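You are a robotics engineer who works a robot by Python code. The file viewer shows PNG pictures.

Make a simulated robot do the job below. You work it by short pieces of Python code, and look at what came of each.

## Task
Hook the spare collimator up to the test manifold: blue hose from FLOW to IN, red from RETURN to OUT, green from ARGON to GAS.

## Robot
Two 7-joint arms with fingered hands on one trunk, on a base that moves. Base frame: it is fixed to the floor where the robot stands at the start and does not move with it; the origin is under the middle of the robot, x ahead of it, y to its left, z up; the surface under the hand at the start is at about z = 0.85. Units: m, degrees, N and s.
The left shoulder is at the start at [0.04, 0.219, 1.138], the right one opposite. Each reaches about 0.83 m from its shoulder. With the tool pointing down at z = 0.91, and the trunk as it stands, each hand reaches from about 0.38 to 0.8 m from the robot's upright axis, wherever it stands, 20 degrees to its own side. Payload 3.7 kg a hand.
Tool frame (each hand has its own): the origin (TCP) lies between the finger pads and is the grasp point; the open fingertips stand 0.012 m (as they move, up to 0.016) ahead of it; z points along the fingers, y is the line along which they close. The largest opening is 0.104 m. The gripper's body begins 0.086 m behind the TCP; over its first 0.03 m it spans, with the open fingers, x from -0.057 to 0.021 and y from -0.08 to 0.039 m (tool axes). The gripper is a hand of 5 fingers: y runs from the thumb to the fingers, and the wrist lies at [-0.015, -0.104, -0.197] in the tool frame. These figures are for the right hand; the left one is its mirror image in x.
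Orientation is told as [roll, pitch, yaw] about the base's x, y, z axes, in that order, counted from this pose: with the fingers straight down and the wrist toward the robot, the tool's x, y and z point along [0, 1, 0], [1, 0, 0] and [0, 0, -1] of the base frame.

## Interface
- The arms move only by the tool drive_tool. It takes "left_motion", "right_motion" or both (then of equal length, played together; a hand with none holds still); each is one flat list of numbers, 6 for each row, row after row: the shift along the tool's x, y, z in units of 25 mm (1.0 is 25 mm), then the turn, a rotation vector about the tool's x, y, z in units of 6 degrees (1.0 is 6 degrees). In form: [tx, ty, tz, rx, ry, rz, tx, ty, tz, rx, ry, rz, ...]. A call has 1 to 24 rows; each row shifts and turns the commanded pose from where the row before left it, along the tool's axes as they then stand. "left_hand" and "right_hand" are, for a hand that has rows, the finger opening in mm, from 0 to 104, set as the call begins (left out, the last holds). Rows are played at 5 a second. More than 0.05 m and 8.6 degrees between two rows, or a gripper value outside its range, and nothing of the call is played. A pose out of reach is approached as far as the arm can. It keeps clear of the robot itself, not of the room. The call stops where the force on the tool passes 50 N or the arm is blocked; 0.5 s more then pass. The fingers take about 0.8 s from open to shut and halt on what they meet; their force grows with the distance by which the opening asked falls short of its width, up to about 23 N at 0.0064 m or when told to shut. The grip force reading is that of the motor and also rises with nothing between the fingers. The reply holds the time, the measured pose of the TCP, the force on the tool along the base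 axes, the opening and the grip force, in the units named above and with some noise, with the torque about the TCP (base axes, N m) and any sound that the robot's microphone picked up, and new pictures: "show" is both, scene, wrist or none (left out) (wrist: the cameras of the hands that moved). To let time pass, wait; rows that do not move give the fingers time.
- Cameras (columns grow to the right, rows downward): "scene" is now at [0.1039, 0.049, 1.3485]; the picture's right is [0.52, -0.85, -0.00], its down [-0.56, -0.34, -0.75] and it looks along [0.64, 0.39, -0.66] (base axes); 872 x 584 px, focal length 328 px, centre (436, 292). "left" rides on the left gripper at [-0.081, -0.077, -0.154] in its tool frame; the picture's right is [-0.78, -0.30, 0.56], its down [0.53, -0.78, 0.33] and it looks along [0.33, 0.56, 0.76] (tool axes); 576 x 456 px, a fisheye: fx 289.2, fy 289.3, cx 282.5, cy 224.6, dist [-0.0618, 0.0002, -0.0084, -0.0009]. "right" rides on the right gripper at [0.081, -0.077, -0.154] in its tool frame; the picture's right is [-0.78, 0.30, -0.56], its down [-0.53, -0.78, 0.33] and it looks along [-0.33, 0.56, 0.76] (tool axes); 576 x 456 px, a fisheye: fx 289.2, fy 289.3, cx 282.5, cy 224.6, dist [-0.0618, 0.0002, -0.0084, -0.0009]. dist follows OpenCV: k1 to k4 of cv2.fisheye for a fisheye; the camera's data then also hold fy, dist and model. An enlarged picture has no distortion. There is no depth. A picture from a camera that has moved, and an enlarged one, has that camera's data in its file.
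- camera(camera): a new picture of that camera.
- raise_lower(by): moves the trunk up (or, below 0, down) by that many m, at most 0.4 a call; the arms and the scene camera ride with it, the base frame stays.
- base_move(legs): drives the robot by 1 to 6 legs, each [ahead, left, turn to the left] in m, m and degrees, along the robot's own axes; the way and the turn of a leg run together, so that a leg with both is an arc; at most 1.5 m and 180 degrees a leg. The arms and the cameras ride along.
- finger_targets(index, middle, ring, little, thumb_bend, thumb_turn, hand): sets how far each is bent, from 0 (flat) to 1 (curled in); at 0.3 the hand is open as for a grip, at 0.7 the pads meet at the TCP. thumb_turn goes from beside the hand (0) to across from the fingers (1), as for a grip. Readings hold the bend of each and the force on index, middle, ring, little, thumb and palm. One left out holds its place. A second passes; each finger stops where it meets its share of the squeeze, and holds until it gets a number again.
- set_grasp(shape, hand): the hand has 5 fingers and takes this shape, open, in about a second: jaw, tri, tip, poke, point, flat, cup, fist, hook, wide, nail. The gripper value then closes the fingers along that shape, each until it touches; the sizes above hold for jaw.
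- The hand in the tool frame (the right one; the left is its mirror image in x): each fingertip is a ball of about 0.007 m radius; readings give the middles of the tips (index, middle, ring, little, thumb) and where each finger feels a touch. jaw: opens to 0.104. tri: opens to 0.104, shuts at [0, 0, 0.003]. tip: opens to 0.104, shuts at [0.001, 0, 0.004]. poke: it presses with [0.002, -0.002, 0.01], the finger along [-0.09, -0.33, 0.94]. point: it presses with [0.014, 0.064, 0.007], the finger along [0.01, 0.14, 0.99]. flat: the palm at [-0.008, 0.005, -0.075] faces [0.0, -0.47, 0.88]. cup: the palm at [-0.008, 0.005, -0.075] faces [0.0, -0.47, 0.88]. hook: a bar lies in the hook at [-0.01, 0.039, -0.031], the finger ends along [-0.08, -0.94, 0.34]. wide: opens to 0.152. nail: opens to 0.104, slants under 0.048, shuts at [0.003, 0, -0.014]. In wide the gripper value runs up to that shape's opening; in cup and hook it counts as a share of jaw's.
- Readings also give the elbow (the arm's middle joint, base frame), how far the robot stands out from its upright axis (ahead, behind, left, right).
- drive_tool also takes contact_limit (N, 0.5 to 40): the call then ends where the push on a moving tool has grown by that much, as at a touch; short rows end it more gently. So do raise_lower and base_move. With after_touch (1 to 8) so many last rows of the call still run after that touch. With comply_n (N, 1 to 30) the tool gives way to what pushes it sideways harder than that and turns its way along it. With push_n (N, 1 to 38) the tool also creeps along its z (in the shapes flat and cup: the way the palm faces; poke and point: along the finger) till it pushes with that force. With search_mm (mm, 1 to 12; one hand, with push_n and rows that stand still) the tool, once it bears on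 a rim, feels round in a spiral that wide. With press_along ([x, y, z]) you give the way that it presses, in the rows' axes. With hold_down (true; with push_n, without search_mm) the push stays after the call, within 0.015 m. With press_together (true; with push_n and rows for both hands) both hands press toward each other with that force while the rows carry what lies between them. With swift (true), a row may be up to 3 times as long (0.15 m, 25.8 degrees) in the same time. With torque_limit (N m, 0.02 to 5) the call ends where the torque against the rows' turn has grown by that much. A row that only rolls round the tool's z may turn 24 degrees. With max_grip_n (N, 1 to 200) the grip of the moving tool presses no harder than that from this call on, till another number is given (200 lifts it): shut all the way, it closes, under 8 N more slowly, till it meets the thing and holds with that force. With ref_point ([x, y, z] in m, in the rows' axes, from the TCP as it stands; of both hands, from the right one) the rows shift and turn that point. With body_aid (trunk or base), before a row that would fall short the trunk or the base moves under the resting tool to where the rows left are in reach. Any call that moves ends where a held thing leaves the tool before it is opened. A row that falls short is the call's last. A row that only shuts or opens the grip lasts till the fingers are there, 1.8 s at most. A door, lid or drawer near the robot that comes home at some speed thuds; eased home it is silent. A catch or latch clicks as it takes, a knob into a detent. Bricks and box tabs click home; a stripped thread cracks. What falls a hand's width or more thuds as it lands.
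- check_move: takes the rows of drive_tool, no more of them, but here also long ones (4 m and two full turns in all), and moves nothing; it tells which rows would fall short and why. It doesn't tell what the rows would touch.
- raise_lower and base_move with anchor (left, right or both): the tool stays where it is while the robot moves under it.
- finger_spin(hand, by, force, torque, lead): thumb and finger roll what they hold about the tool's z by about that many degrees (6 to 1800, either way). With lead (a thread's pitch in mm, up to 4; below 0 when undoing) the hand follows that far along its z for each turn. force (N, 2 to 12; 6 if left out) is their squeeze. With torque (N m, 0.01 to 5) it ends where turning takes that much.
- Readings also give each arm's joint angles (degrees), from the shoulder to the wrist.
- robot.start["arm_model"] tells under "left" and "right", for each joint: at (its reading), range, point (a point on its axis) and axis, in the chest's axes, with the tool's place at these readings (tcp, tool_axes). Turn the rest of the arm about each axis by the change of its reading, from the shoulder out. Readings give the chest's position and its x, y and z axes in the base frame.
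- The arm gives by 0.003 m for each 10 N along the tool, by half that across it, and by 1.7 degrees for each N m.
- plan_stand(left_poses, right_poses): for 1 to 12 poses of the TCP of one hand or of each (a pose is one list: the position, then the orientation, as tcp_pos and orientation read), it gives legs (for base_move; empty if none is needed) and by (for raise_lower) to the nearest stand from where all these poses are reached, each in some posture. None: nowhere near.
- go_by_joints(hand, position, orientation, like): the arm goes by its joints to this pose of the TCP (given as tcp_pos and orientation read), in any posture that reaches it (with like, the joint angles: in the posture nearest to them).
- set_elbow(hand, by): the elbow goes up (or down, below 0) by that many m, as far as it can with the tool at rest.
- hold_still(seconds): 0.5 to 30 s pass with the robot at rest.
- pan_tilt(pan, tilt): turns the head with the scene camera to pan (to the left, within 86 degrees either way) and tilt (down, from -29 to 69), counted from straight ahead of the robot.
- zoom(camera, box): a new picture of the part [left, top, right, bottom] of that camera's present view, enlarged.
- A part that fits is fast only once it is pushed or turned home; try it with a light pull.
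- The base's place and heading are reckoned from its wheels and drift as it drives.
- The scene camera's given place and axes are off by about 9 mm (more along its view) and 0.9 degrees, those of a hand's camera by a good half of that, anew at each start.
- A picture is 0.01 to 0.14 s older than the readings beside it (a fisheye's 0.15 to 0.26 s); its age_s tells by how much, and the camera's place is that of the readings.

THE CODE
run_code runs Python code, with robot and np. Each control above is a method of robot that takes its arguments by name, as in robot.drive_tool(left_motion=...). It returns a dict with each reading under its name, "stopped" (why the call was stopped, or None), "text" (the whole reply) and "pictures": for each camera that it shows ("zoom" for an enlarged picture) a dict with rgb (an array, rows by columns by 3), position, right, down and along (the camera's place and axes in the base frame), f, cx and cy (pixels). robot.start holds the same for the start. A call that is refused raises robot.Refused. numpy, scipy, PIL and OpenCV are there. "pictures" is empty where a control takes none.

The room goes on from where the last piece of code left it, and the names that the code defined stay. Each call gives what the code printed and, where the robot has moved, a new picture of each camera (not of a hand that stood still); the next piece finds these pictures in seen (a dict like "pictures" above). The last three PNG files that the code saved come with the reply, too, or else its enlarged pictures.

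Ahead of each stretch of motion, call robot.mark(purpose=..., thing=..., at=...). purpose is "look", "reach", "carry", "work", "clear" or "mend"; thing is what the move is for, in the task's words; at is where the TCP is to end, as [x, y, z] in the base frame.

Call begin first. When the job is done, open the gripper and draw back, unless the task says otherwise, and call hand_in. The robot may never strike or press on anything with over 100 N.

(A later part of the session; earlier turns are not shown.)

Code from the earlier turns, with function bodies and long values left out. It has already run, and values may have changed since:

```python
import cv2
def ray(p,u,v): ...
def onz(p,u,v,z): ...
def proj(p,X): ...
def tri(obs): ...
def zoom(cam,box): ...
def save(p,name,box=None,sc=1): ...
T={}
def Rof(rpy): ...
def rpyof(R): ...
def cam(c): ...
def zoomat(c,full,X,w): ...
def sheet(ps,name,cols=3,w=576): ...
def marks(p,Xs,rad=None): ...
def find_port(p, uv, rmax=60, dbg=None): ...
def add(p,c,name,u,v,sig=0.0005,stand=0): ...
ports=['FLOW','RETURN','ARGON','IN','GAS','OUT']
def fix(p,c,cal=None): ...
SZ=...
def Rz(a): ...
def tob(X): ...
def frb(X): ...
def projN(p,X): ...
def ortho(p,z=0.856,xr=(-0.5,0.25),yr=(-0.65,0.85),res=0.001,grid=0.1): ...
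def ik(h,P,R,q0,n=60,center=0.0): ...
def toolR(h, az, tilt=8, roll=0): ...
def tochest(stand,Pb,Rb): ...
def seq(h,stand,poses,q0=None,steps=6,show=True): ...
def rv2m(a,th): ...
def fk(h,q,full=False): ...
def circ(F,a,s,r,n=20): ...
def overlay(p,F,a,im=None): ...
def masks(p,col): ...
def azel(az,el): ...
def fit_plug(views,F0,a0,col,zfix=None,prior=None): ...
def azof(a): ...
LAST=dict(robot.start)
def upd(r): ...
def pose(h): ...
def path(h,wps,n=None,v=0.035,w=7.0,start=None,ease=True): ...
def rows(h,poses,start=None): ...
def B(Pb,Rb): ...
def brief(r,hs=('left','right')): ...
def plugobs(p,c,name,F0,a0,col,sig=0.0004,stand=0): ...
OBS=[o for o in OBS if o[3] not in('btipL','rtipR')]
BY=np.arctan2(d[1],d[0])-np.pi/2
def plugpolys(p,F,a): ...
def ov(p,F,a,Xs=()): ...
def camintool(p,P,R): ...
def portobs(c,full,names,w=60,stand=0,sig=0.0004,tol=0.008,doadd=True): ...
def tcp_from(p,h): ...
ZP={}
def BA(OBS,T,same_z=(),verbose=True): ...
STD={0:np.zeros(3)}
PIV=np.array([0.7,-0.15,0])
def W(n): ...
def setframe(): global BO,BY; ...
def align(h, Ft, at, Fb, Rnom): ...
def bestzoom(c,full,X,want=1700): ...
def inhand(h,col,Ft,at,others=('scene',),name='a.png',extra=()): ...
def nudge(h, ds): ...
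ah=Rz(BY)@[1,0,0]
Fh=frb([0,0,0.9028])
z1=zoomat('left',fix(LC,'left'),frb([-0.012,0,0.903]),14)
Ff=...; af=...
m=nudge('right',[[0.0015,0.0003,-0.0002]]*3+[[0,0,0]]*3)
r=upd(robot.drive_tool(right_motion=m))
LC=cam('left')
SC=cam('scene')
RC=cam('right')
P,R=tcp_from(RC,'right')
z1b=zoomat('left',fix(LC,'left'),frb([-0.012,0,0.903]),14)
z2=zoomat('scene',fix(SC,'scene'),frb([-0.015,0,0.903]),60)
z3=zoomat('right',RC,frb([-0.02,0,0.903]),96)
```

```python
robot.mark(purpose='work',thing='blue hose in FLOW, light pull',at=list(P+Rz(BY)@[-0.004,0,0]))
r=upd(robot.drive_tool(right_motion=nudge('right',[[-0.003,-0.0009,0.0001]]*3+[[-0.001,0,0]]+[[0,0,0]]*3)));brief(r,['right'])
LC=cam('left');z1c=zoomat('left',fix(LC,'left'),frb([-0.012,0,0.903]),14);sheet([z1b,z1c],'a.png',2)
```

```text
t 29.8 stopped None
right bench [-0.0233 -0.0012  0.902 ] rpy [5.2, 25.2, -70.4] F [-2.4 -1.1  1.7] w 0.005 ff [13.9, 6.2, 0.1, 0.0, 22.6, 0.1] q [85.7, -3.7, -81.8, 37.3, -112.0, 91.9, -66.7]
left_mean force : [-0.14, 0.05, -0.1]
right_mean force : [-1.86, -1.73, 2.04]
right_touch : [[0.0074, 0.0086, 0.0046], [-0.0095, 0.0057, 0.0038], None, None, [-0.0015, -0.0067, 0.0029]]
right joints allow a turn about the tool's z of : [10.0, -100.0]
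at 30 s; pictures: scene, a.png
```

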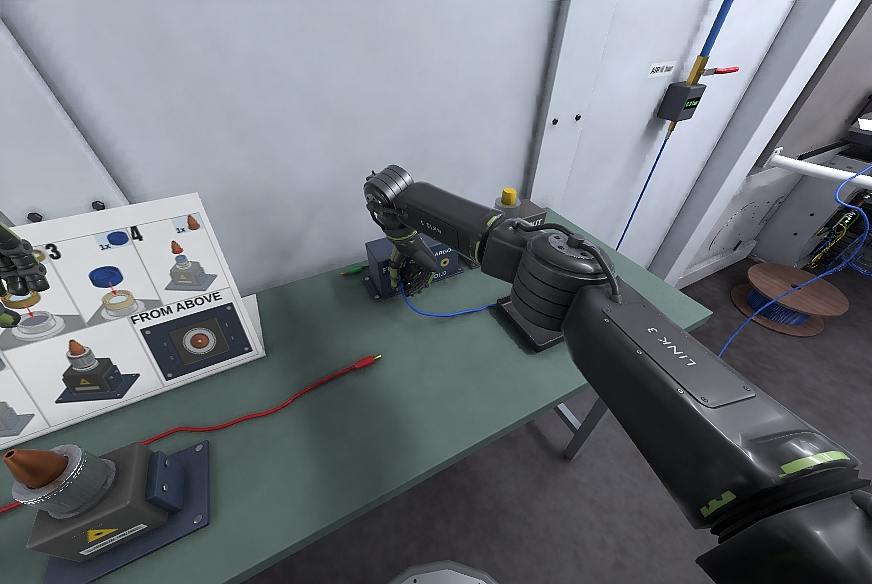

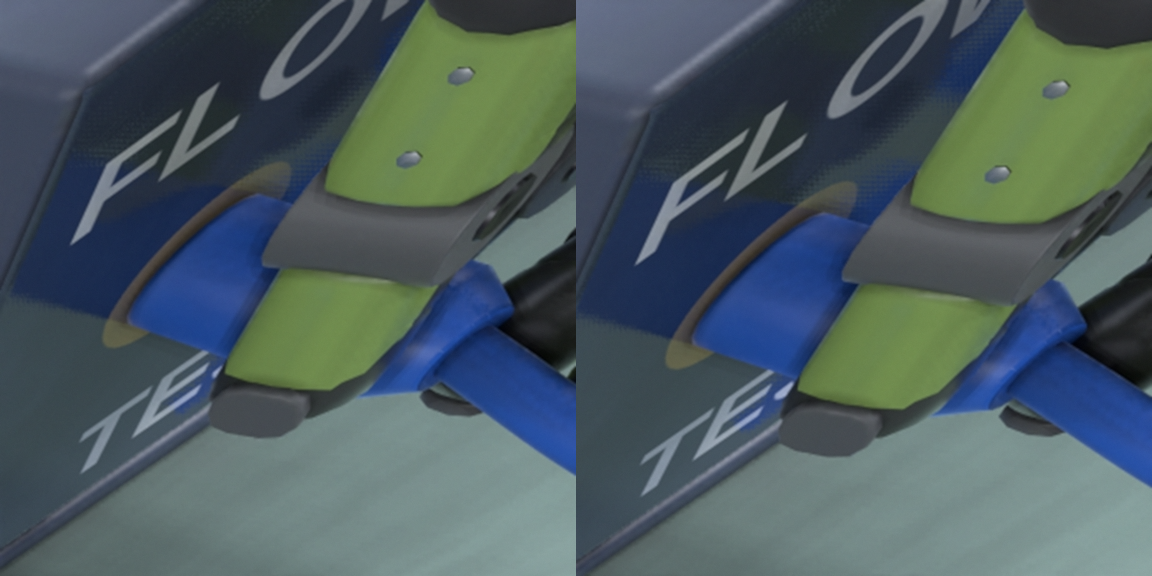

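```python
r=upd(robot.drive_tool(right_motion=nudge('right',[[-0.0015,0,0.0002]]*2+[[0,0,0]]*3)));brief(r,['right'])
LC=cam('left');z1c=zoomat('left',fix(LC,'left'),frb([-0.012,0,0.903]),14);sheet([z1b,z1c],'a.png',2)
RC=cam('right');RCg=RC
save(ortho(fix(RC,'right'),xr=(-0.3,0.2),yr=(-0.55,0.2),res=0.0006),'b.png')
```

```text
t 30.9 stopped None
right bench [-0.0251 -0.0006  0.9026] rpy [5.5, 25.2, -70.1] F [ 7.2 -0.3  0. ] w 0.005 ff [13.5, 4.9, 0.1, 0.0, 21.9, 0.0] q [85.6, -2.2, -81.7, 40.5, -112.1, 92.2, -65.2]
left_mean force : [0.13, 0.09, 0.09]
right_mean force : [6.23, 1.99, 0.27]
right_touch : [[0.0066, 0.0095, 0.0043], [-0.0085, 0.006, 0.0038], None, None, [-0.0004, -0.0062, 0.0035]]
right joints allow a turn about the tool's z of : [10.0, -100.0]
at 31 s; pictures: scene, a.png, b.png
```

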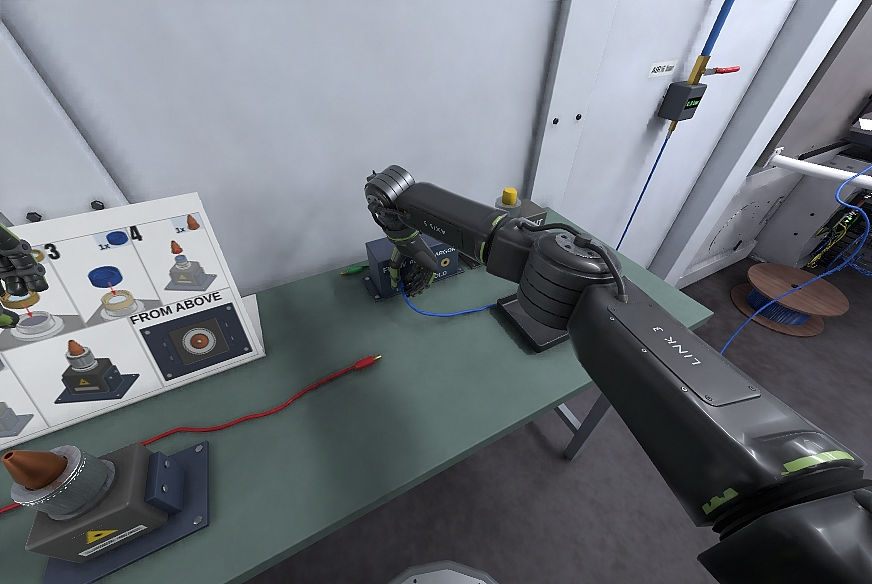

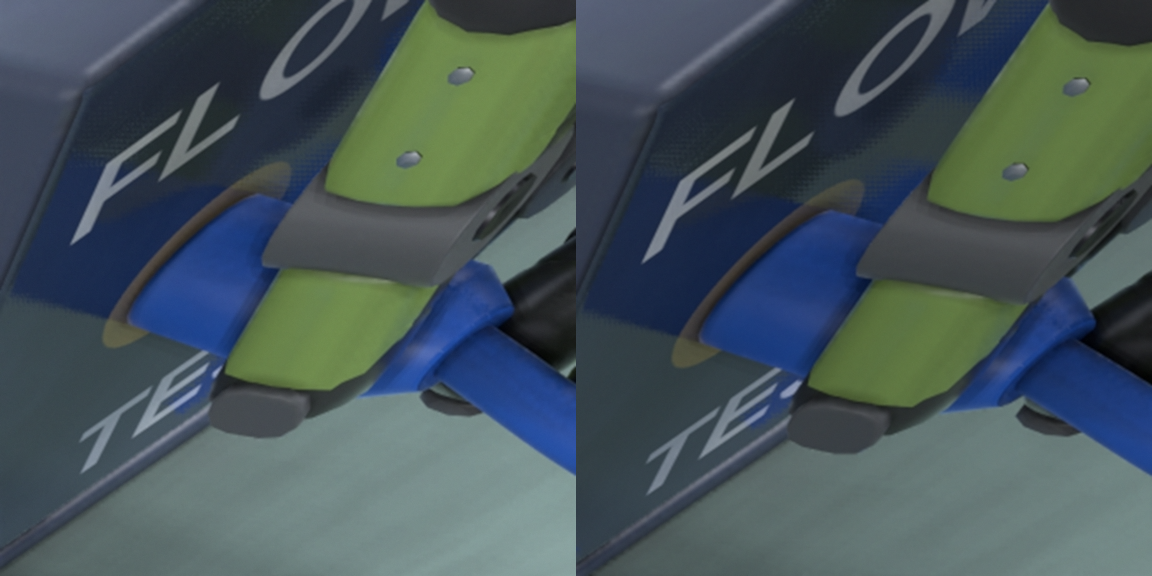

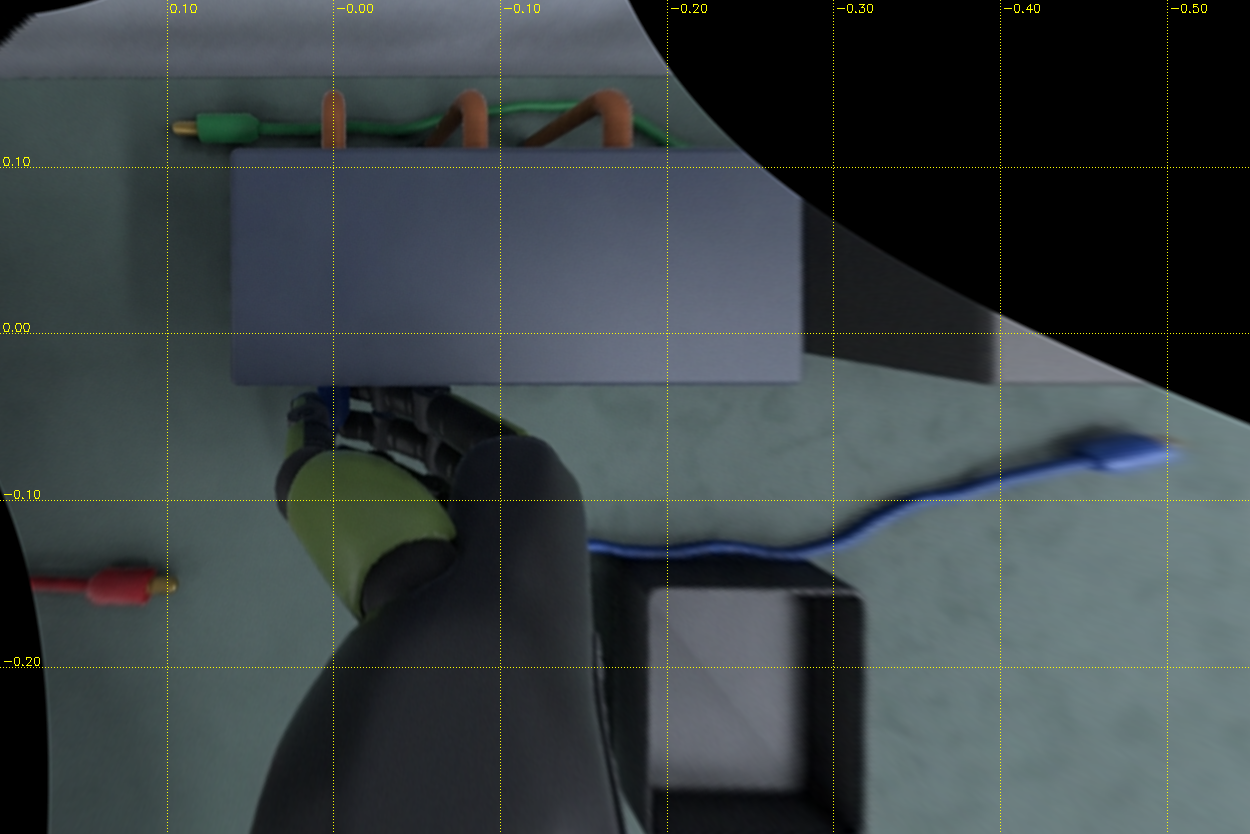

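```python
P,R=pose('right');p0=tob(P);Rb=Rz(BY).T@R
park=(np.array([0.42,-0.27,1.10]),Rof([0,0,-10]))
ps=[(P+Rz(BY)@[0.002,0,0],R)]*2
ps+=path('right',[B(p0+Rb@[0,0,-0.04]+[-0.004,0,0],Rb),B([-0.09,-0.02,1.02],toolR('right',15,5,15)),park],start=ps[-1],v=0.04)
print(len(ps),robot.check_move(right_motion=rows('right',ps))['text'])
robot.mark(purpose='clear',thing='blue hose in FLOW',at=list(park[0]))
r=upd(robot.drive_tool(right_motion=rows('right',ps),right_hand=32));brief(r,['right'])
qL=LAST['left_joint angles']
for stC in [(-0.64,-0.42,0,1.1377),(-0.64,-0.45,-8,1.1377),(-0.62,-0.36,-8,1.1377),(-0.64,-0.5,0,1.1377),(-0.66,-0.5,-10,1.1377)]:
  print(stC)
  _=seq('left',stC,[('blueR',[-0.075,-0.465,0.865],toolR('left',-80,4)),('preIN',[-0.09,-0.25,0.905],toolR('left',0,4,25)),('IN',[-0.015,-0.25,0.905],toolR('left',0,4,25)),('redR',[-0.147,0.13,0.865],toolR('left',-90,4)),('preOUT',[-0.09,-0.37,0.905],toolR('left',0,4,25)),('OUT',[-0.015,-0.37,0.905],toolR('left',0,4,25)),('greenR',[0.125,-0.48,0.865],toolR('left',-90,4,-15)),('GAS',[-0.015,-0.31,0.905],toolR('left',0,4,12))],q0=qL)
```

```text
15 every row is in reach
right fingertips at the last pose, as now bent (base frame): [[0.431, -0.265, 1.094], [0.425, -0.283, 1.095], [0.418, -0.298, 1.098], [0.415, -0.311, 1.111], [0.405, -0.267, 1.096]]
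t 34.5 stopped None
right bench [-0.3079 -0.1837  1.0991] rpy [0.0, -0.1, -10.5] F [ 0.5 -0.3  0.6] w 0.0319 ff [0.1, 0.0, 0.0, 0.0, 0.1, 0.0] q [114.8, 66.9, -83.9, 125.4, -99.8, 94.2, -113.2]
right joints allow a turn about the tool's z of : [300.0, -40.0]
(-0.64, -0.42, 0, 1.1377)
blueR      err 0.000 margin  29.9 [ 78.   7. -89.  79.  42. -80.  87.] elbow [-0.29 -0.18  1.08]
preIN      err 0.000 margin  21.6 [ 92.  32. -95.  82.  82. -93. 142.] elbow [-0.32 -0.05  1.14]
IN         err 0.000 margin  25.4 [ 92.  19. -98.  54.  84. -90. 127.] elbow [-0.3  -0.12  1.15]
redR       err 0.000 margin  43.6 [  88.   81. -103.   75.  105.  -40.  -11.] elbow [-0.53  0.11  1.13]
preOUT     err 0.000 margin  21.7 [  94.   13. -100.   72.   88.  -92.  150.] elbow [-0.29 -0.15  1.16]
OUT        err 0.000 margin  23.6 [  92.    1. -101.   39.   89.  -90.  131.] elbow [-0.29 -0.22  1.15]
greenR     err 0.049 margin   0.0 [  78.  -21. -122.    2.   87.  -32.   45.] elbow [-0.32 -0.33  1.07]
GAS        err 0.315 margin   0.0 [  98.    5. -114.   51.   91.  -92. -172.] elbow [-0.29 -0.19  1.18]
(-0.64, -0.45, -8, 1.1377)
blueR      err 0.000 margin  30.3 [ 75.  23. -85.  92.  40. -85.  90.] elbow [-0.27 -0.17  1.07]
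preIN      err 0.000 margin  21.0 [ 92.  48. -95.  91.  81. -94. 143.] elbow [-0.32 -0.05  1.14]
IN         err 0.000 margin  25.2 [ 93.  37. -99.  67.  83. -90. 130.] elbow [-0.29 -0.1   1.15]
redR       err 0.000 margin  39.4 [  92.   93. -108.   72.  111.  -41.  -21.] elbow [-0.52  0.08  1.13]
preOUT     err 0.000 margin  17.6 [  95.   31. -100.   85.   87.  -92.  154.] elbow [-0.27 -0.13  1.16]
OUT        err 0.000 margin  25.1 [  94.   21. -102.   60.   88.  -90.  139.] elbow [-0.26 -0.19  1.16]
greenR     err 0.000 margin  24.2 [  85.    1. -114.   33.   61.  -36.   68.] elbow [-0.26 -0.29  1.11]
GAS        err 0.000 margin  21.8 [  98.   21. -112.   61.   87.  -93.  138.] elbow [-0.26 -0.18  1.18]
(-0.62, -0.36, -8, 1.1377)
blueR      err 0.000 margin  30.1 [ 80.   8. -92.  82.  44. -85.  97.] elbow [-0.24 -0.17  1.09]
preIN      err 0.000 margin  16.3 [ 95.  37. -99.  93.  85. -93. 156.] elbow [-0.27 -0.01  1.16]
IN         err 0.000 margin  25.1 [  95.   28. -102.   70.   87.  -90.  142.] elbow [-0.25 -0.06  1.16]
redR       err 0.000 margin  33.8 [ 100.   99. -113.   96.   86.  -40.    8.] elbow [-0.54  0.17  1.12]
preOUT     err 0.000 margin   9.8 [  96.   17. -102.   80.   91.  -91.  162.] elbow [-0.24 -0.12  1.17]
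OUT        err 0.000 margin  24.9 [  95.    9. -104.   55.   92.  -90.  145.] elbow [-0.24 -0.16  1.16]
greenR     err 0.011 margin   0.0 [  79.  -21. -115.    2.   74.  -36.   53.] elbow [-0.29 -0.32  1.07]
GAS        err 0.245 margin   0.0 [  99.   12. -112.   61.   91.  -95. -172.] elbow [-0.24 -0.15  1.18]
(-0.64, -0.5, 0, 1.1377)
blueR      err 0.000 margin  34.0 [ 74.  20. -83.  90.  39. -81.  82.] elbow [-0.31 -0.19  1.06]
preIN      err 0.000 margin  20.6 [ 88.  42. -90.  83.  78. -94. 133.] elbow [-0.35 -0.09  1.13]
IN         err 0.000 margin  25.4 [ 91.  28. -94.  55.  81. -90. 119.] elbow [-0.31 -0.15  1.14]
redR       err 0.000 margin  44.7 [ 77.  75. -90.  51. 119. -48. -35.] elbow [-0.5   0.02  1.12]
preOUT     err 0.000 margin  23.0 [ 94.  26. -98.  80.  85. -92. 146.] elbow [-0.31 -0.16  1.15]
OUT        err 0.000 margin  25.5 [ 93.  14. -99.  51.  86. -90. 129.] elbow [-0.29 -0.22  1.15]
greenR     err 0.000 margin   7.6 [  80.  -12. -103.   10.   71.  -31.   40.] elbow [-0.3  -0.36  1.08]
GAS        err 0.000 margin  22.3 [  95.   14. -108.   52.   82.  -93.  128.] elbow [-0.29 -0.22  1.16]
(-0.66, -0.5, -10, 1.1377)
blueR      err 0.000 margin  31.8 [ 71.  33. -79.  95.  38. -83.  83.] elbow [-0.3  -0.18  1.05]
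preIN      err 0.000 margin  19.5 [ 87.  55. -87.  88.  77. -96. 134.] elbow [-0.35 -0.08  1.13]
IN         err 0.000 margin  24.9 [ 91.  43. -95.  62.  80. -90. 122.] elbow [-0.31 -0.14  1.14]
redR       err 0.000 margin  36.6 [  82.   87. -101.   52.  127.  -46.  -39.] elbow [-0.5   0.01  1.13]
preOUT     err 0.000 margin  22.3 [ 94.  39. -98.  85.  84. -93. 148.] elbow [-0.3  -0.15  1.15]
OUT        err 0.000 margin  25.4 [  94.   29. -100.   60.   86.  -90.  133.] elbow [-0.28 -0.21  1.15]
greenR     err 0.000 margin  33.3 [  85.   10. -112.   36.   60.  -34.   65.] elbow [-0.27 -0.31  1.11]
GAS        err 0.000 margin  22.1 [  97.   29. -110.   60.   82.  -93.  132.] elbow [-0.28 -0.21  1.17]
at 35 s; pictures: scene, right
```

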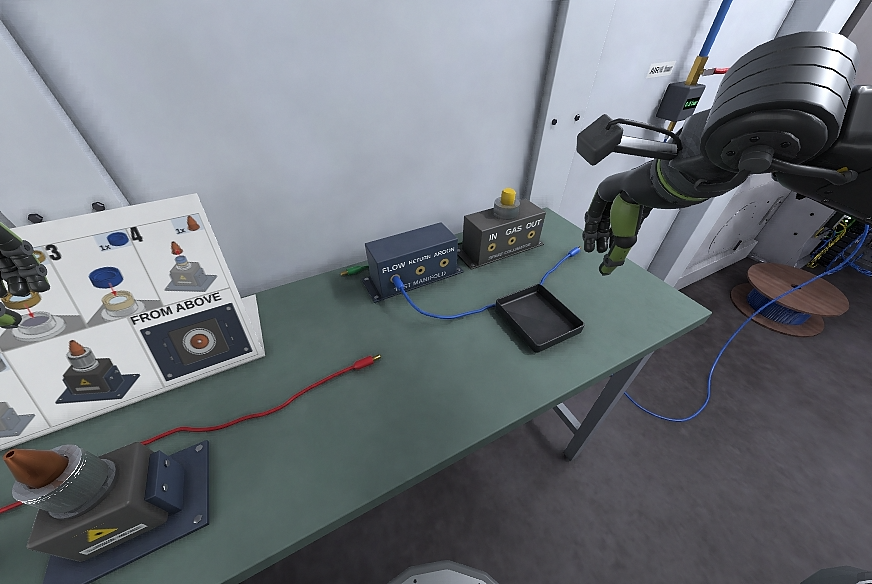

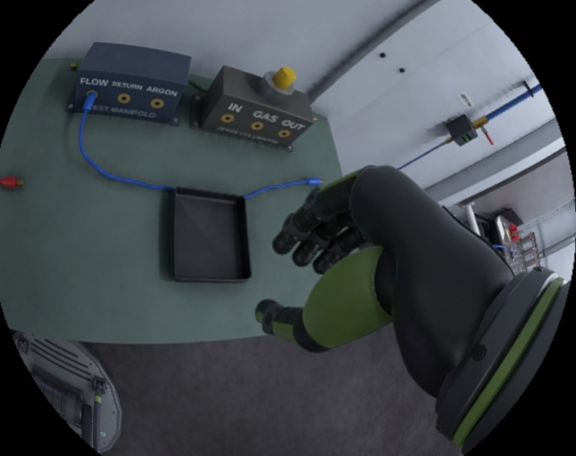

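```python
RC=cam('right');SC=cam('scene')
zw=zoom('right',[330,130,560,360])
ims=[]
for p,c in ((RC,'right'),(zw,'right'),(SC,'scene')):
    im=ortho(fix(p,c),z=0.0,xr=(-1.3,0.4),yr=(-1.8,0.5),res=0.0028,grid=0.2);ims.append(im)
sheet(ims,'a.png',2)
```

```text
at 35 s; pictures: a.png
```

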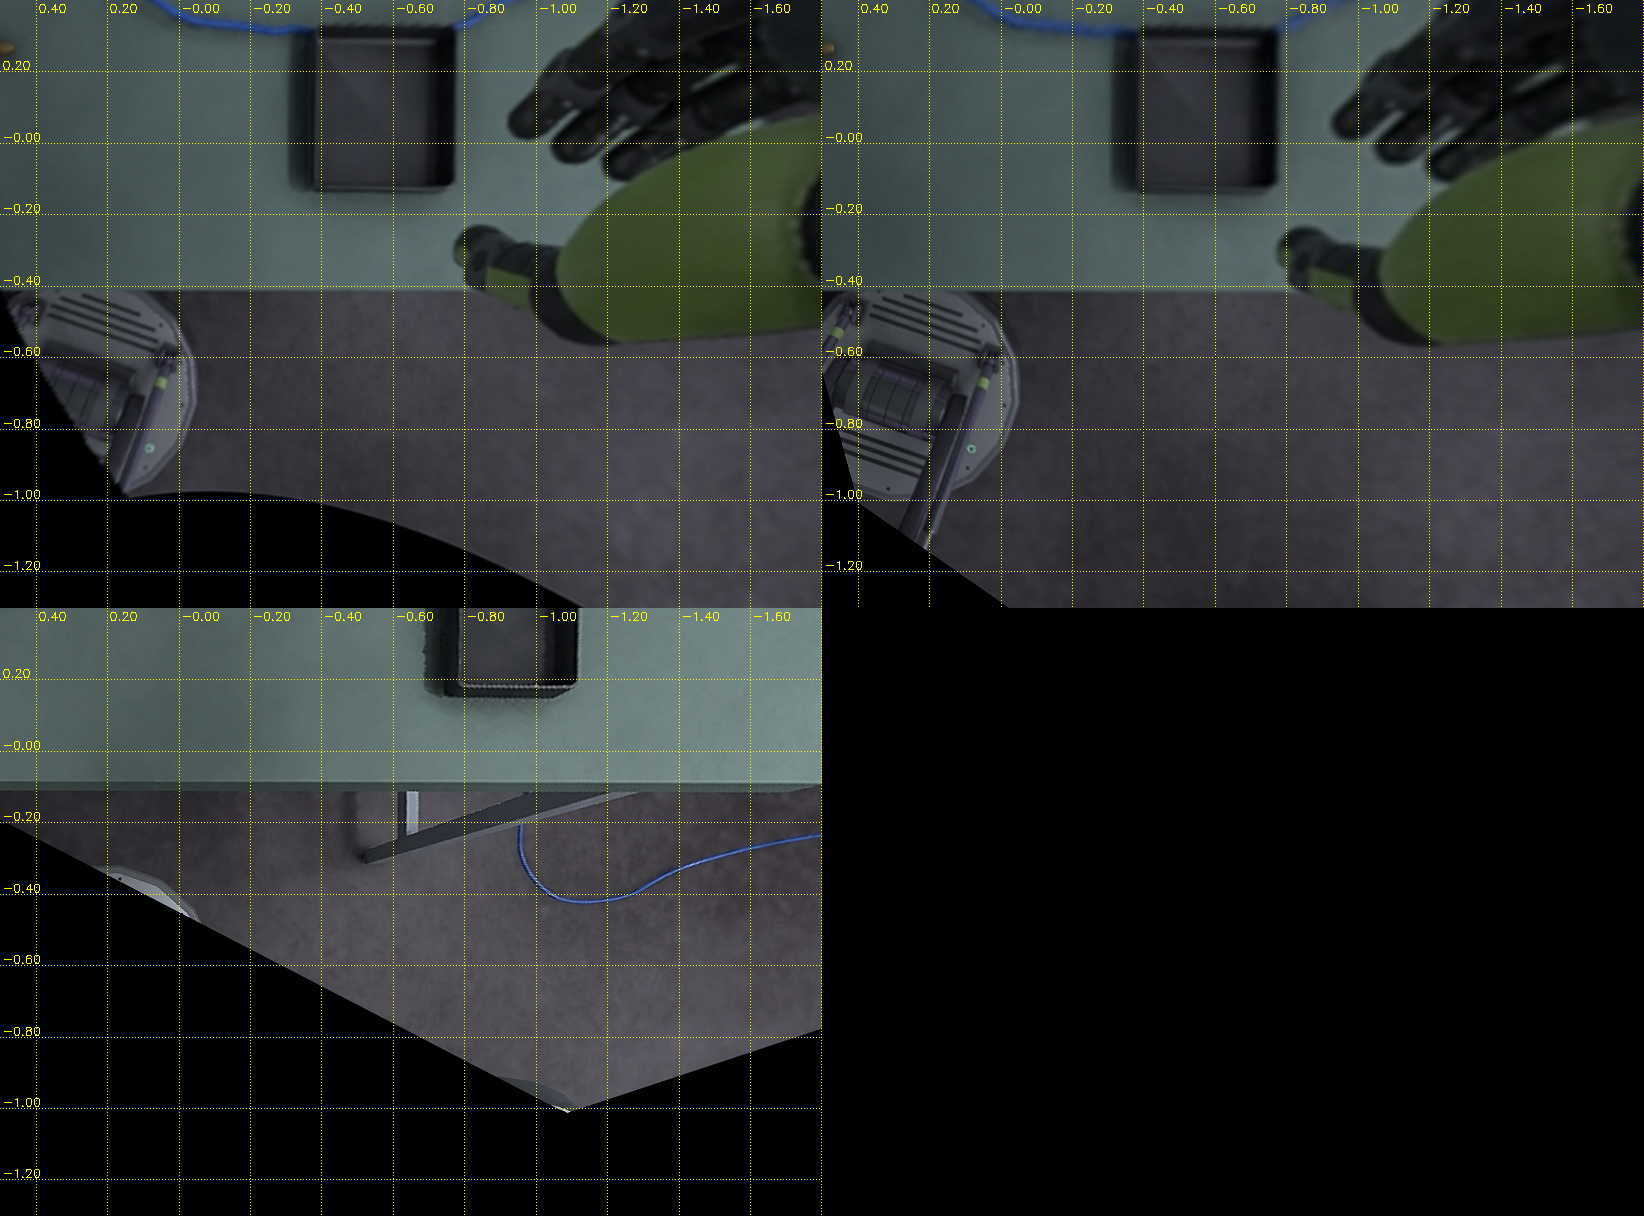

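```python
def robot_bench():
    x,y,h=LAST['robot x, y, heading'];p=tob([x,y,0]);return p[0],p[1],h-np.degrees(BY)
def leg_to(X,Y,hd):
    x,y,h=robot_bench();d=Rz(np.radians(h)).T@np.array([X-x,Y-y,0]);th=np.radians(hd-h)
    if abs(th)>1e-3: d=Rz(-th/2)@d*(th/2)/np.sin(th/2)
    return [round(float(d[0]),4),round(float(d[1]),4),round(float(hd-h),2)]
o1=portobs('right',RC,ports[1:],50);o2=portobs('scene',SC,ports[1:],146)
BA(OBS,T,SZ);setframe()
lg=leg_to(-0.65,-0.46,-10);print(robot_bench(),lg)
robot.mark(purpose='reach',thing='blue hose, right plug',at=list(frb([-0.075,-0.465,0.865])))
r=upd(robot.base_move(legs=[lg]));brief(r);print(robot_bench(),r['robot x, y, heading'])
r=upd(robot.pan_tilt(pan=22,tilt=42))
```

```text
RETURN right off mm [-2.55  1.71] ring-hole [-0.13 -0.46] areas 6627 1263
ARGON right off mm [-2.58  1.33] ring-hole [-0.07 -0.42] areas 8320 1610
IN right off mm [-2.41  1.3 ] ring-hole [-0.11 -0.4 ] areas 5833 1172
GAS right off mm [-2.2   1.17] ring-hole [-0.11 -0.38] areas 4732 954
OUT right off mm [-1.88  1.01] ring-hole [-0.13 -0.37] areas 3898 780
RETURN scene off mm [-0.08  0.07] ring-hole [-0.19 -0.2 ] areas 2011 382
ARGON scene off mm [-0.23 -0.06] ring-hole [-0.2  -0.17] areas 1848 346
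IN scene off mm [-0.25  0.18] ring-hole [-0.24 -0.23] areas 1564 320
GAS scene off mm [-0.25  0.15] ring-hole [-0.28 -0.15] areas 1458 296
OUT scene off mm [-0.19  0.1 ] ring-hole [-0.26 -0.18] areas 1351 276
scene [ -5.3   2.8 -12.5] [-0.53 -0.11  0.42] sd [1.  1.  0.6] [0.09 0.09 0.04]
left [ 0.9  0.2 -5.5] [-0.26  0.65  0.09] sd [1.2 1.2 2.1] [0.18 0.24 0.09]
right [-0.4  2.   3.2] [0.09 0.04 0.17] sd [0.7 0.8 0.8] [0.12 0.1  0.07]
ARGON [ 0.6877 -0.1064  0.902 ] [0.6 0.5 0.7] ['s0.3', 's0.2', 'r1.0', 'l0.7', 'r1.5', 'l0.4', 'r1.1', 's0.1']
FLOW [0.6489 0.0071 0.902 ] [0.6 0.5 0.7] ['s0.6', 's0.3', 'r0.9', 'l0.4', 'r0.2', 's0.3', 'l0.3']
GAS [ 0.7508 -0.2862  0.9015] [0.8 0.7 0.9] ['s0.2', 's0.3', 'r0.6', 'l0.7', 'r0.7', 's0.3']
IN [ 0.7312 -0.2294  0.9015] [0.8 0.7 0.9] ['s0.2', 's0.3', 'r0.3', 'l0.7', 'r1.0', 's0.2']
OUT [ 0.7703 -0.3429  0.9015] [0.8 0.8 0.9] ['s0.2', 's0.4', 'r0.8', 'r0.5', 's0.3']
RETURN [ 0.6683 -0.0496  0.902 ] [0.6 0.5 0.7] ['s0.4', 's0.1', 'r0.8', 'l1.0', 'r0.8', 'l0.2', 'r1.3', 's0.1']
bLF [0.5874 0.168  0.8608] [0.7 0.5 0.6] ['r0.1', 's0.1', 's0.4', 'l0.6', 's0.1', 'r0.8']
rRF [0.4746 0.0615 0.8608] [0.7 0.5 0.9] ['s0.3', 's0.3', 'l0.9']
(np.float64(-0.6131872231167864), np.float64(0.20720019646711385), np.float64(-19.228530968956044)) [0.1329, -0.6556, 9.23]
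t 38.5 stopped None
left bench [-0.194  -0.1602  1.1302] rpy [0.0, -0.1, 24.5] F [ 0.3 -0.   0.3] w 0.0363 ff [0.0, 0.1, 0.0, 0.0, 0.0, 0.1] q [85.8, 77.2, -44.2, 118.5, 78.1, -104.7, 48.0]
right bench [-0.2847 -0.8014  1.0998] rpy [-0.1, 0.1, -1.2] F [0.3 0.4 0.4] w 0.0319 ff [0.1, 0.0, 0.0, 0.0, 0.0, 0.0] q [114.8, 66.8, -83.9, 125.4, -99.8, 94.2, -113.2]
(np.float64(-0.649795312512633), np.float64(-0.46565487543974615), np.float64(-9.928530968956043)) [0.1876, -0.6458, 9.2]
at 40 s; pictures: scene, right, left, 208_zoom.png, 209_zoom.png, 210_zoom.png
```

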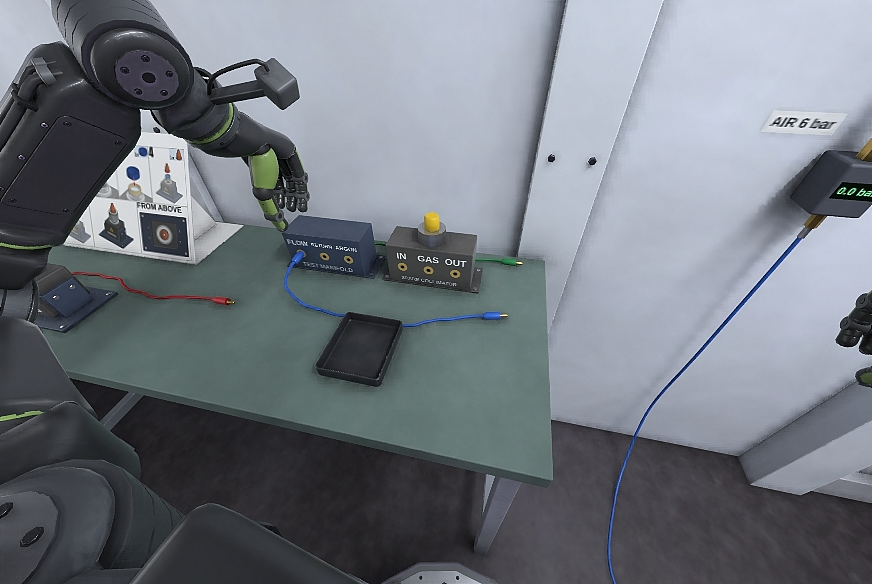

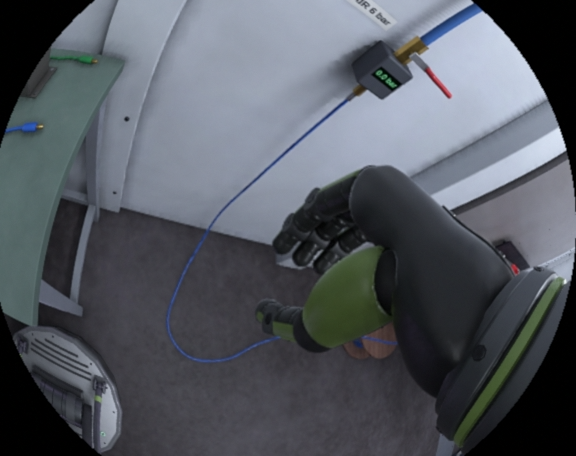

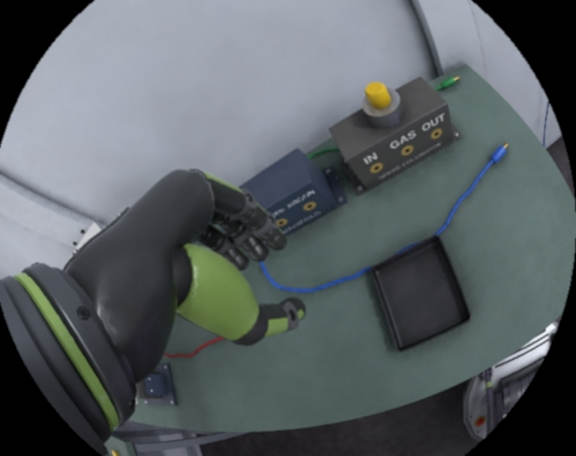

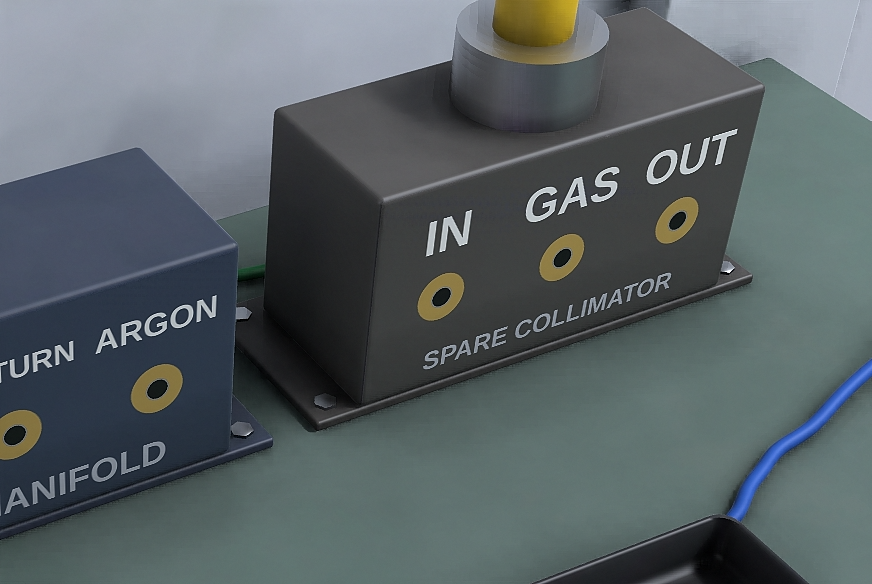

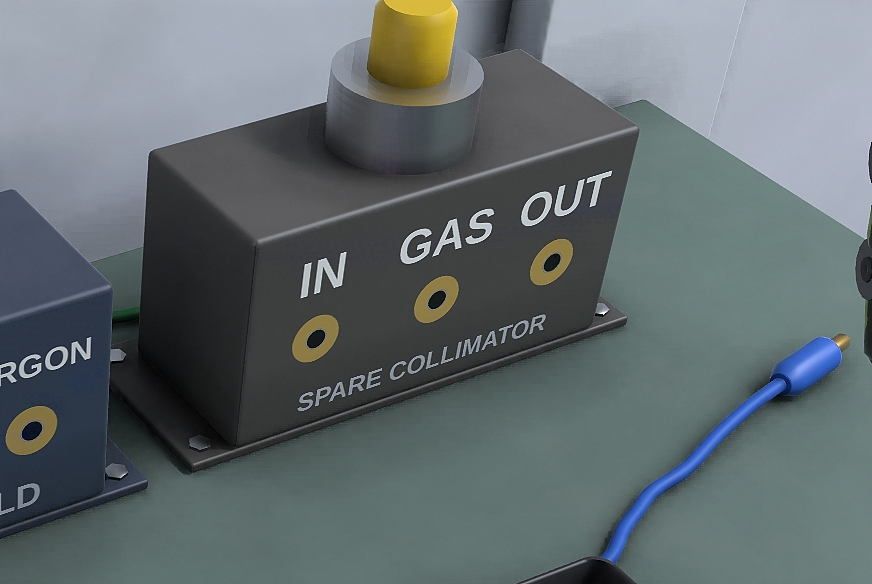

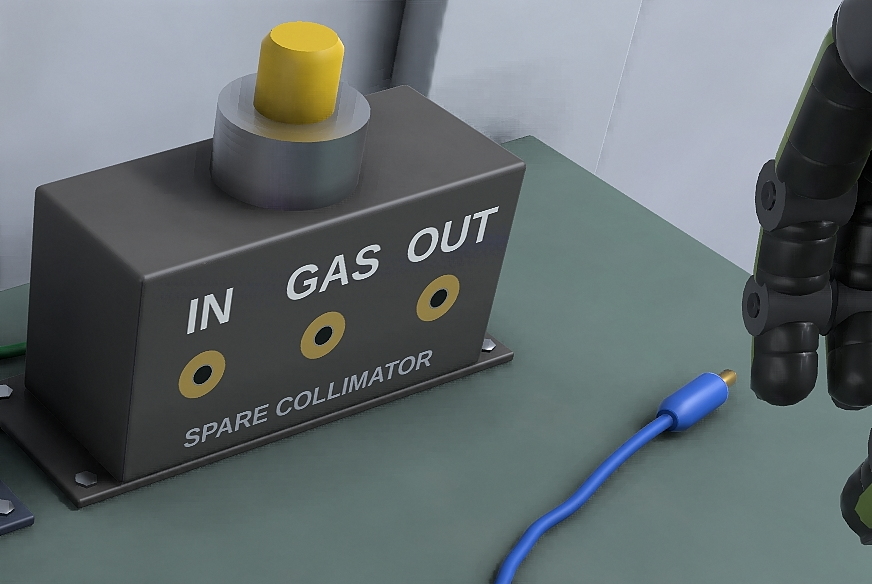

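```python
bad={id(z) for n,z,_ in o1};OBS=[o for o in OBS if id(o[0]) not in bad]
BA(OBS,T,SZ,False)
CUR=1;STD[1]=np.zeros(3)
def portobs(c,full,names,w=60,sig=0.0004,tol=0.008,doadd=True):
    out=[]
    for n in names:
        X=W(n);z=zoomat(c,fix(full,c),X,w);q=fix(z,c);uv=proj(q,X);sc=q['f']/((X-q['position'])@q['along'])
        if not(0<uv[0]<z['rgb'].shape[1] and 0<uv[1]<z['rgb'].shape[0]): print(n,'out of view');continue
        b=find_port(z,uv,int(sc*(0.016+tol)))
        if b is None or b[0]>tol*sc: print(n,c,'not found');continue
        uv2=(b[1]+b[2])/2+0.5;print(n,c,'off mm',np.round((uv2-uv)/sc*1000,2),'ring-hole',np.round((b[1]-b[2])/sc*1000,2),'areas',b[3],b[4])
        if doadd: add(z,c,n,*uv2,sig,CUR)
        out.append((n,z,uv2))
    return out
SC=cam('scene');LC=cam('left');RC=cam('right')
o1=portobs('scene',SC,ports[1:],146,tol=0.025);o2=portobs('left',LC,ports[2:],60,tol=0.025)
BA(OBS,T,SZ);setframe();print(robot_bench())
sheet([ortho(fix(SC,'scene'),xr=(-0.38,0.22),yr=(-0.62,0.25)),ortho(fix(LC,'left'),xr=(-0.38,0.22),yr=(-0.62,0.25))],'a.png',2)
```

```text
scene [ -5.1   3.3 -13. ] [-0.45 -0.11  0.39] sd [1.  1.  0.6] [0.09 0.09 0.04]
left [ 1.2  0.5 -6.1] [-0.21  0.64  0.05] sd [1.2 1.2 2.1] [0.18 0.24 0.08]
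right [0.  1.3 3.6] [ 0.05 -0.04 -0.15] sd [0.8 0.8 0.8] [0.12 0.09 0.08]
RETURN scene off mm [1.34 0.59] ring-hole [ 0.19 -0.25] areas 1797 332
ARGON scene off mm [1.05 0.64] ring-hole [ 0.18 -0.25] areas 1874 346
IN scene off mm [0.1  1.23] ring-hole [ 0.17 -0.24] areas 2039 411
GAS scene off mm [-0.15  1.39] ring-hole [ 0.11 -0.25] areas 2125 426
OUT scene off mm [-0.32  1.6 ] ring-hole [ 0.09 -0.22] areas 2210 447
ARGON left off mm [3.35 0.68] ring-hole [-0.06 -0.38] areas 4203 772
IN left off mm [3.02 1.26] ring-hole [-0.09 -0.38] areas 5819 1162
GAS left off mm [2.9 1.2] ring-hole [-0.12 -0.36] areas 5436 1080
OUT left off mm [2.97 1.2 ] ring-hole [-0.12 -0.39] areas 4166 834
scene [ -4.6   3.6 -13.1] [-0.44 -0.14  0.38] sd [0.9 1.  0.5] [0.09 0.08 0.04]
left [ 1.6  0.9 -8.5] [-0.16  0.38  0.11] sd [1.1 1.2 1.2] [0.16 0.16 0.08]
right [-0.   1.2  3.8] [ 0.03 -0.05 -0.12] sd [0.7 0.7 0.7] [0.11 0.09 0.08]
stand 1 [-0.9312 -1.8017] -0.3694519065187379
ARGON [ 0.6875 -0.1066  0.9028] [0.6 0.5 0.7] ['s0.3', 's0.2', 'r0.3', 'l0.7', 'r0.7', 'l0.4', 's0.2', 's0.3', 'l0.3']
FLOW [0.6485 0.0068 0.9028] [0.5 0.5 0.7] ['s0.6', 's0.2', 'r0.2', 'l0.5', 'r0.2', 's0.2', 'l0.2']
GAS [ 0.7498 -0.2856  0.9033] [0.7 0.6 0.8] ['s0.3', 's0.1', 'r0.1', 'l0.6', 's0.1', 's0.3', 'l0.2']
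IN [ 0.73   -0.229   0.9033] [0.7 0.6 0.8] ['s0.2', 's0.1', 'r0.0', 'l0.7', 's0.1', 's0.1', 'l0.3']
OUT [ 0.7695 -0.3422  0.9033] [0.8 0.7 0.8] ['s0.5', 's0.1', 'r0.2', 's0.1', 's0.6', 'l0.2']
RETURN [ 0.668  -0.0499  0.9028] [0.5 0.5 0.7] ['s0.4', 's0.1', 'r0.2', 'l1.0', 'r0.3', 'l0.3', 's0.1', 's0.2']
bLF [0.5879 0.1679 0.8608] [0.6 0.5 0.6] ['r0.1', 's0.1', 's0.6', 'l0.8', 's0.1', 'r0.8']
rRF [0.4747 0.0612 0.8609] [0.8 0.5 0.8] ['s0.2', 's0.6', 'l1.2']
(np.float64(-0.6457337065135083), np.float64(-0.4685618997447211), np.float64(-9.544357919913416))
at 40 s; pictures: a.png
```

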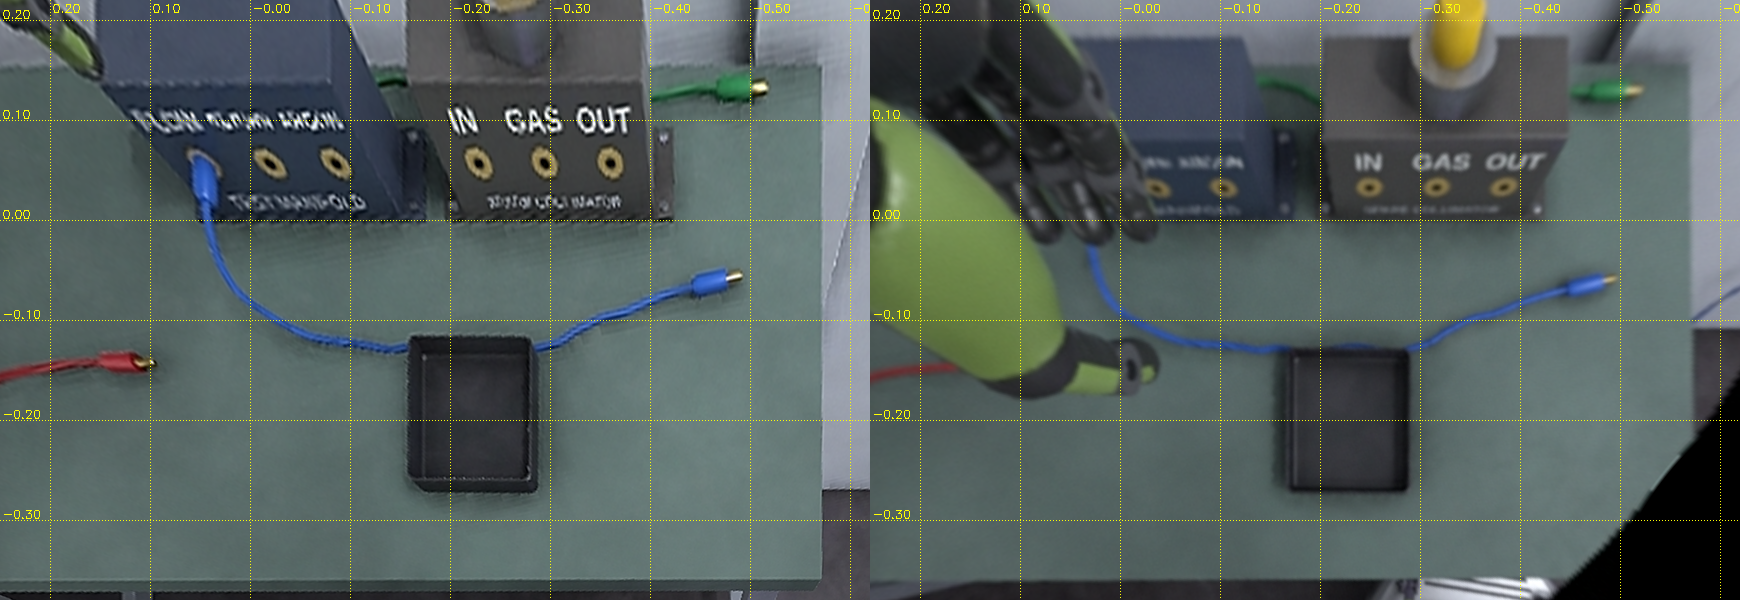

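```python
ZT=0.8606
def find_plug(col,Fb,az,cams_,name=None,pic='a.png'):
    F=frb([Fb[0],Fb[1],ZT]);a=Rz(BY)@azel(az,0);res=[];ims=[]
    for c in cams_:
        z=bestzoom(c,cam(c),F,1400)
        if z is None: print(c,'no view');continue
        q=fix(z,c);Ff,af=fit_plug([q],F,a,col,zfix=ZT);print(c,round(z['f']),tob(Ff),np.round(azof(af),1));res.append((tob(Ff),azof(af)[0]))
        if name:
            add(z,c,name,*proj(q,Ff),0.0005,CUR);s=STD[CUR];T.setdefault(name,Rz(-s[2])@(Ff-PIV-[s[0],s[1],0])+PIV);ZP[name]=(ZT,0.0005)
        im=overlay(q,Ff,af);u,v=proj(q,Ff);w=int(min(576,z['f']/np.linalg.norm(Ff-z['position'])*0.14))
        l=int(np.clip(u-w/2,0,im.shape[1]-w));t=int(np.clip(v-w/2,0,im.shape[0]-w));ims.append(cv2.resize(im[t:t+w,l:l+w],(576,576),interpolation=cv2.INTER_CUBIC))
    sheet(ims,pic,3);return res
res=find_plug('blue',(-0.06,-0.478),-78,('scene','left'),'bRF')
Fb=np.mean([x[0] for x in res],0);az=np.mean([x[1] for x in res])
G=Fb-0.026*azel(az,0);Rg=toolR('left',az,4,-2)
ps=path('left',[B([-0.12,-0.36,1.03],toolR('left',az+2,2,0)),B([G[0],G[1],0.915],Rg)],v=0.04);ps+=[ps[-1]]*2
print(len(ps),robot.check_move(left_motion=rows('left',ps))['text'])
assert abs(res[0][1]-res[1][1])<5 and np.linalg.norm(res[0][0]-res[1][0])<0.004
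robot.mark(purpose='reach',thing='blue hose, right plug',at=list(frb([G[0],G[1],0.864])))
r=upd(robot.drive_tool(left_motion=rows('left',ps),left_hand=32));brief(r,['left'])
res=find_plug('blue',Fb,az,('scene','left'),'bRF','b.png')
LC=cam('left');o2=portobs('left',LC,ports[3:],60)
```

```text
scene 1959 [-0.0632 -0.475   0.8606] [-76.5   0. ]
left 1847 [-0.0634 -0.4767  0.8606] [-76.3   0. ]
14 every row is in reach
left fingertips at the last pose, as now bent (base frame): [[0.753, -0.434, 0.913], [0.744, -0.42, 0.912], [0.736, -0.405, 0.914], [0.728, -0.391, 0.925], [0.706, -0.456, 0.911]]
t 43.4 stopped None
left bench [-0.0686 -0.4473  0.9144] rpy [-4.1, -1.9, 32.3] F [ 0.6 -0.4 -0.4] w 0.0326 ff [0.1, 0.0, 0.0, 0.0, 0.0, 0.1] q [77.0, 30.0, -79.8, 98.1, 40.3, -90.3, 88.9]
left_mean force : [-0.01, 0.22, 0.18]
right_mean force : [-0.08, 0.18, -0.24]
left joints allow a turn about the tool's z of : [160.0, -110.0]
scene 1959 [-0.0632 -0.4751  0.8606] [-76.4   0. ]
left 1541 [-0.065  -0.4743  0.8606] [-75.9   0. ]
IN left not found
GAS left not found
OUT left not found
at 43 s; pictures: scene, left, a.png, b.png
```

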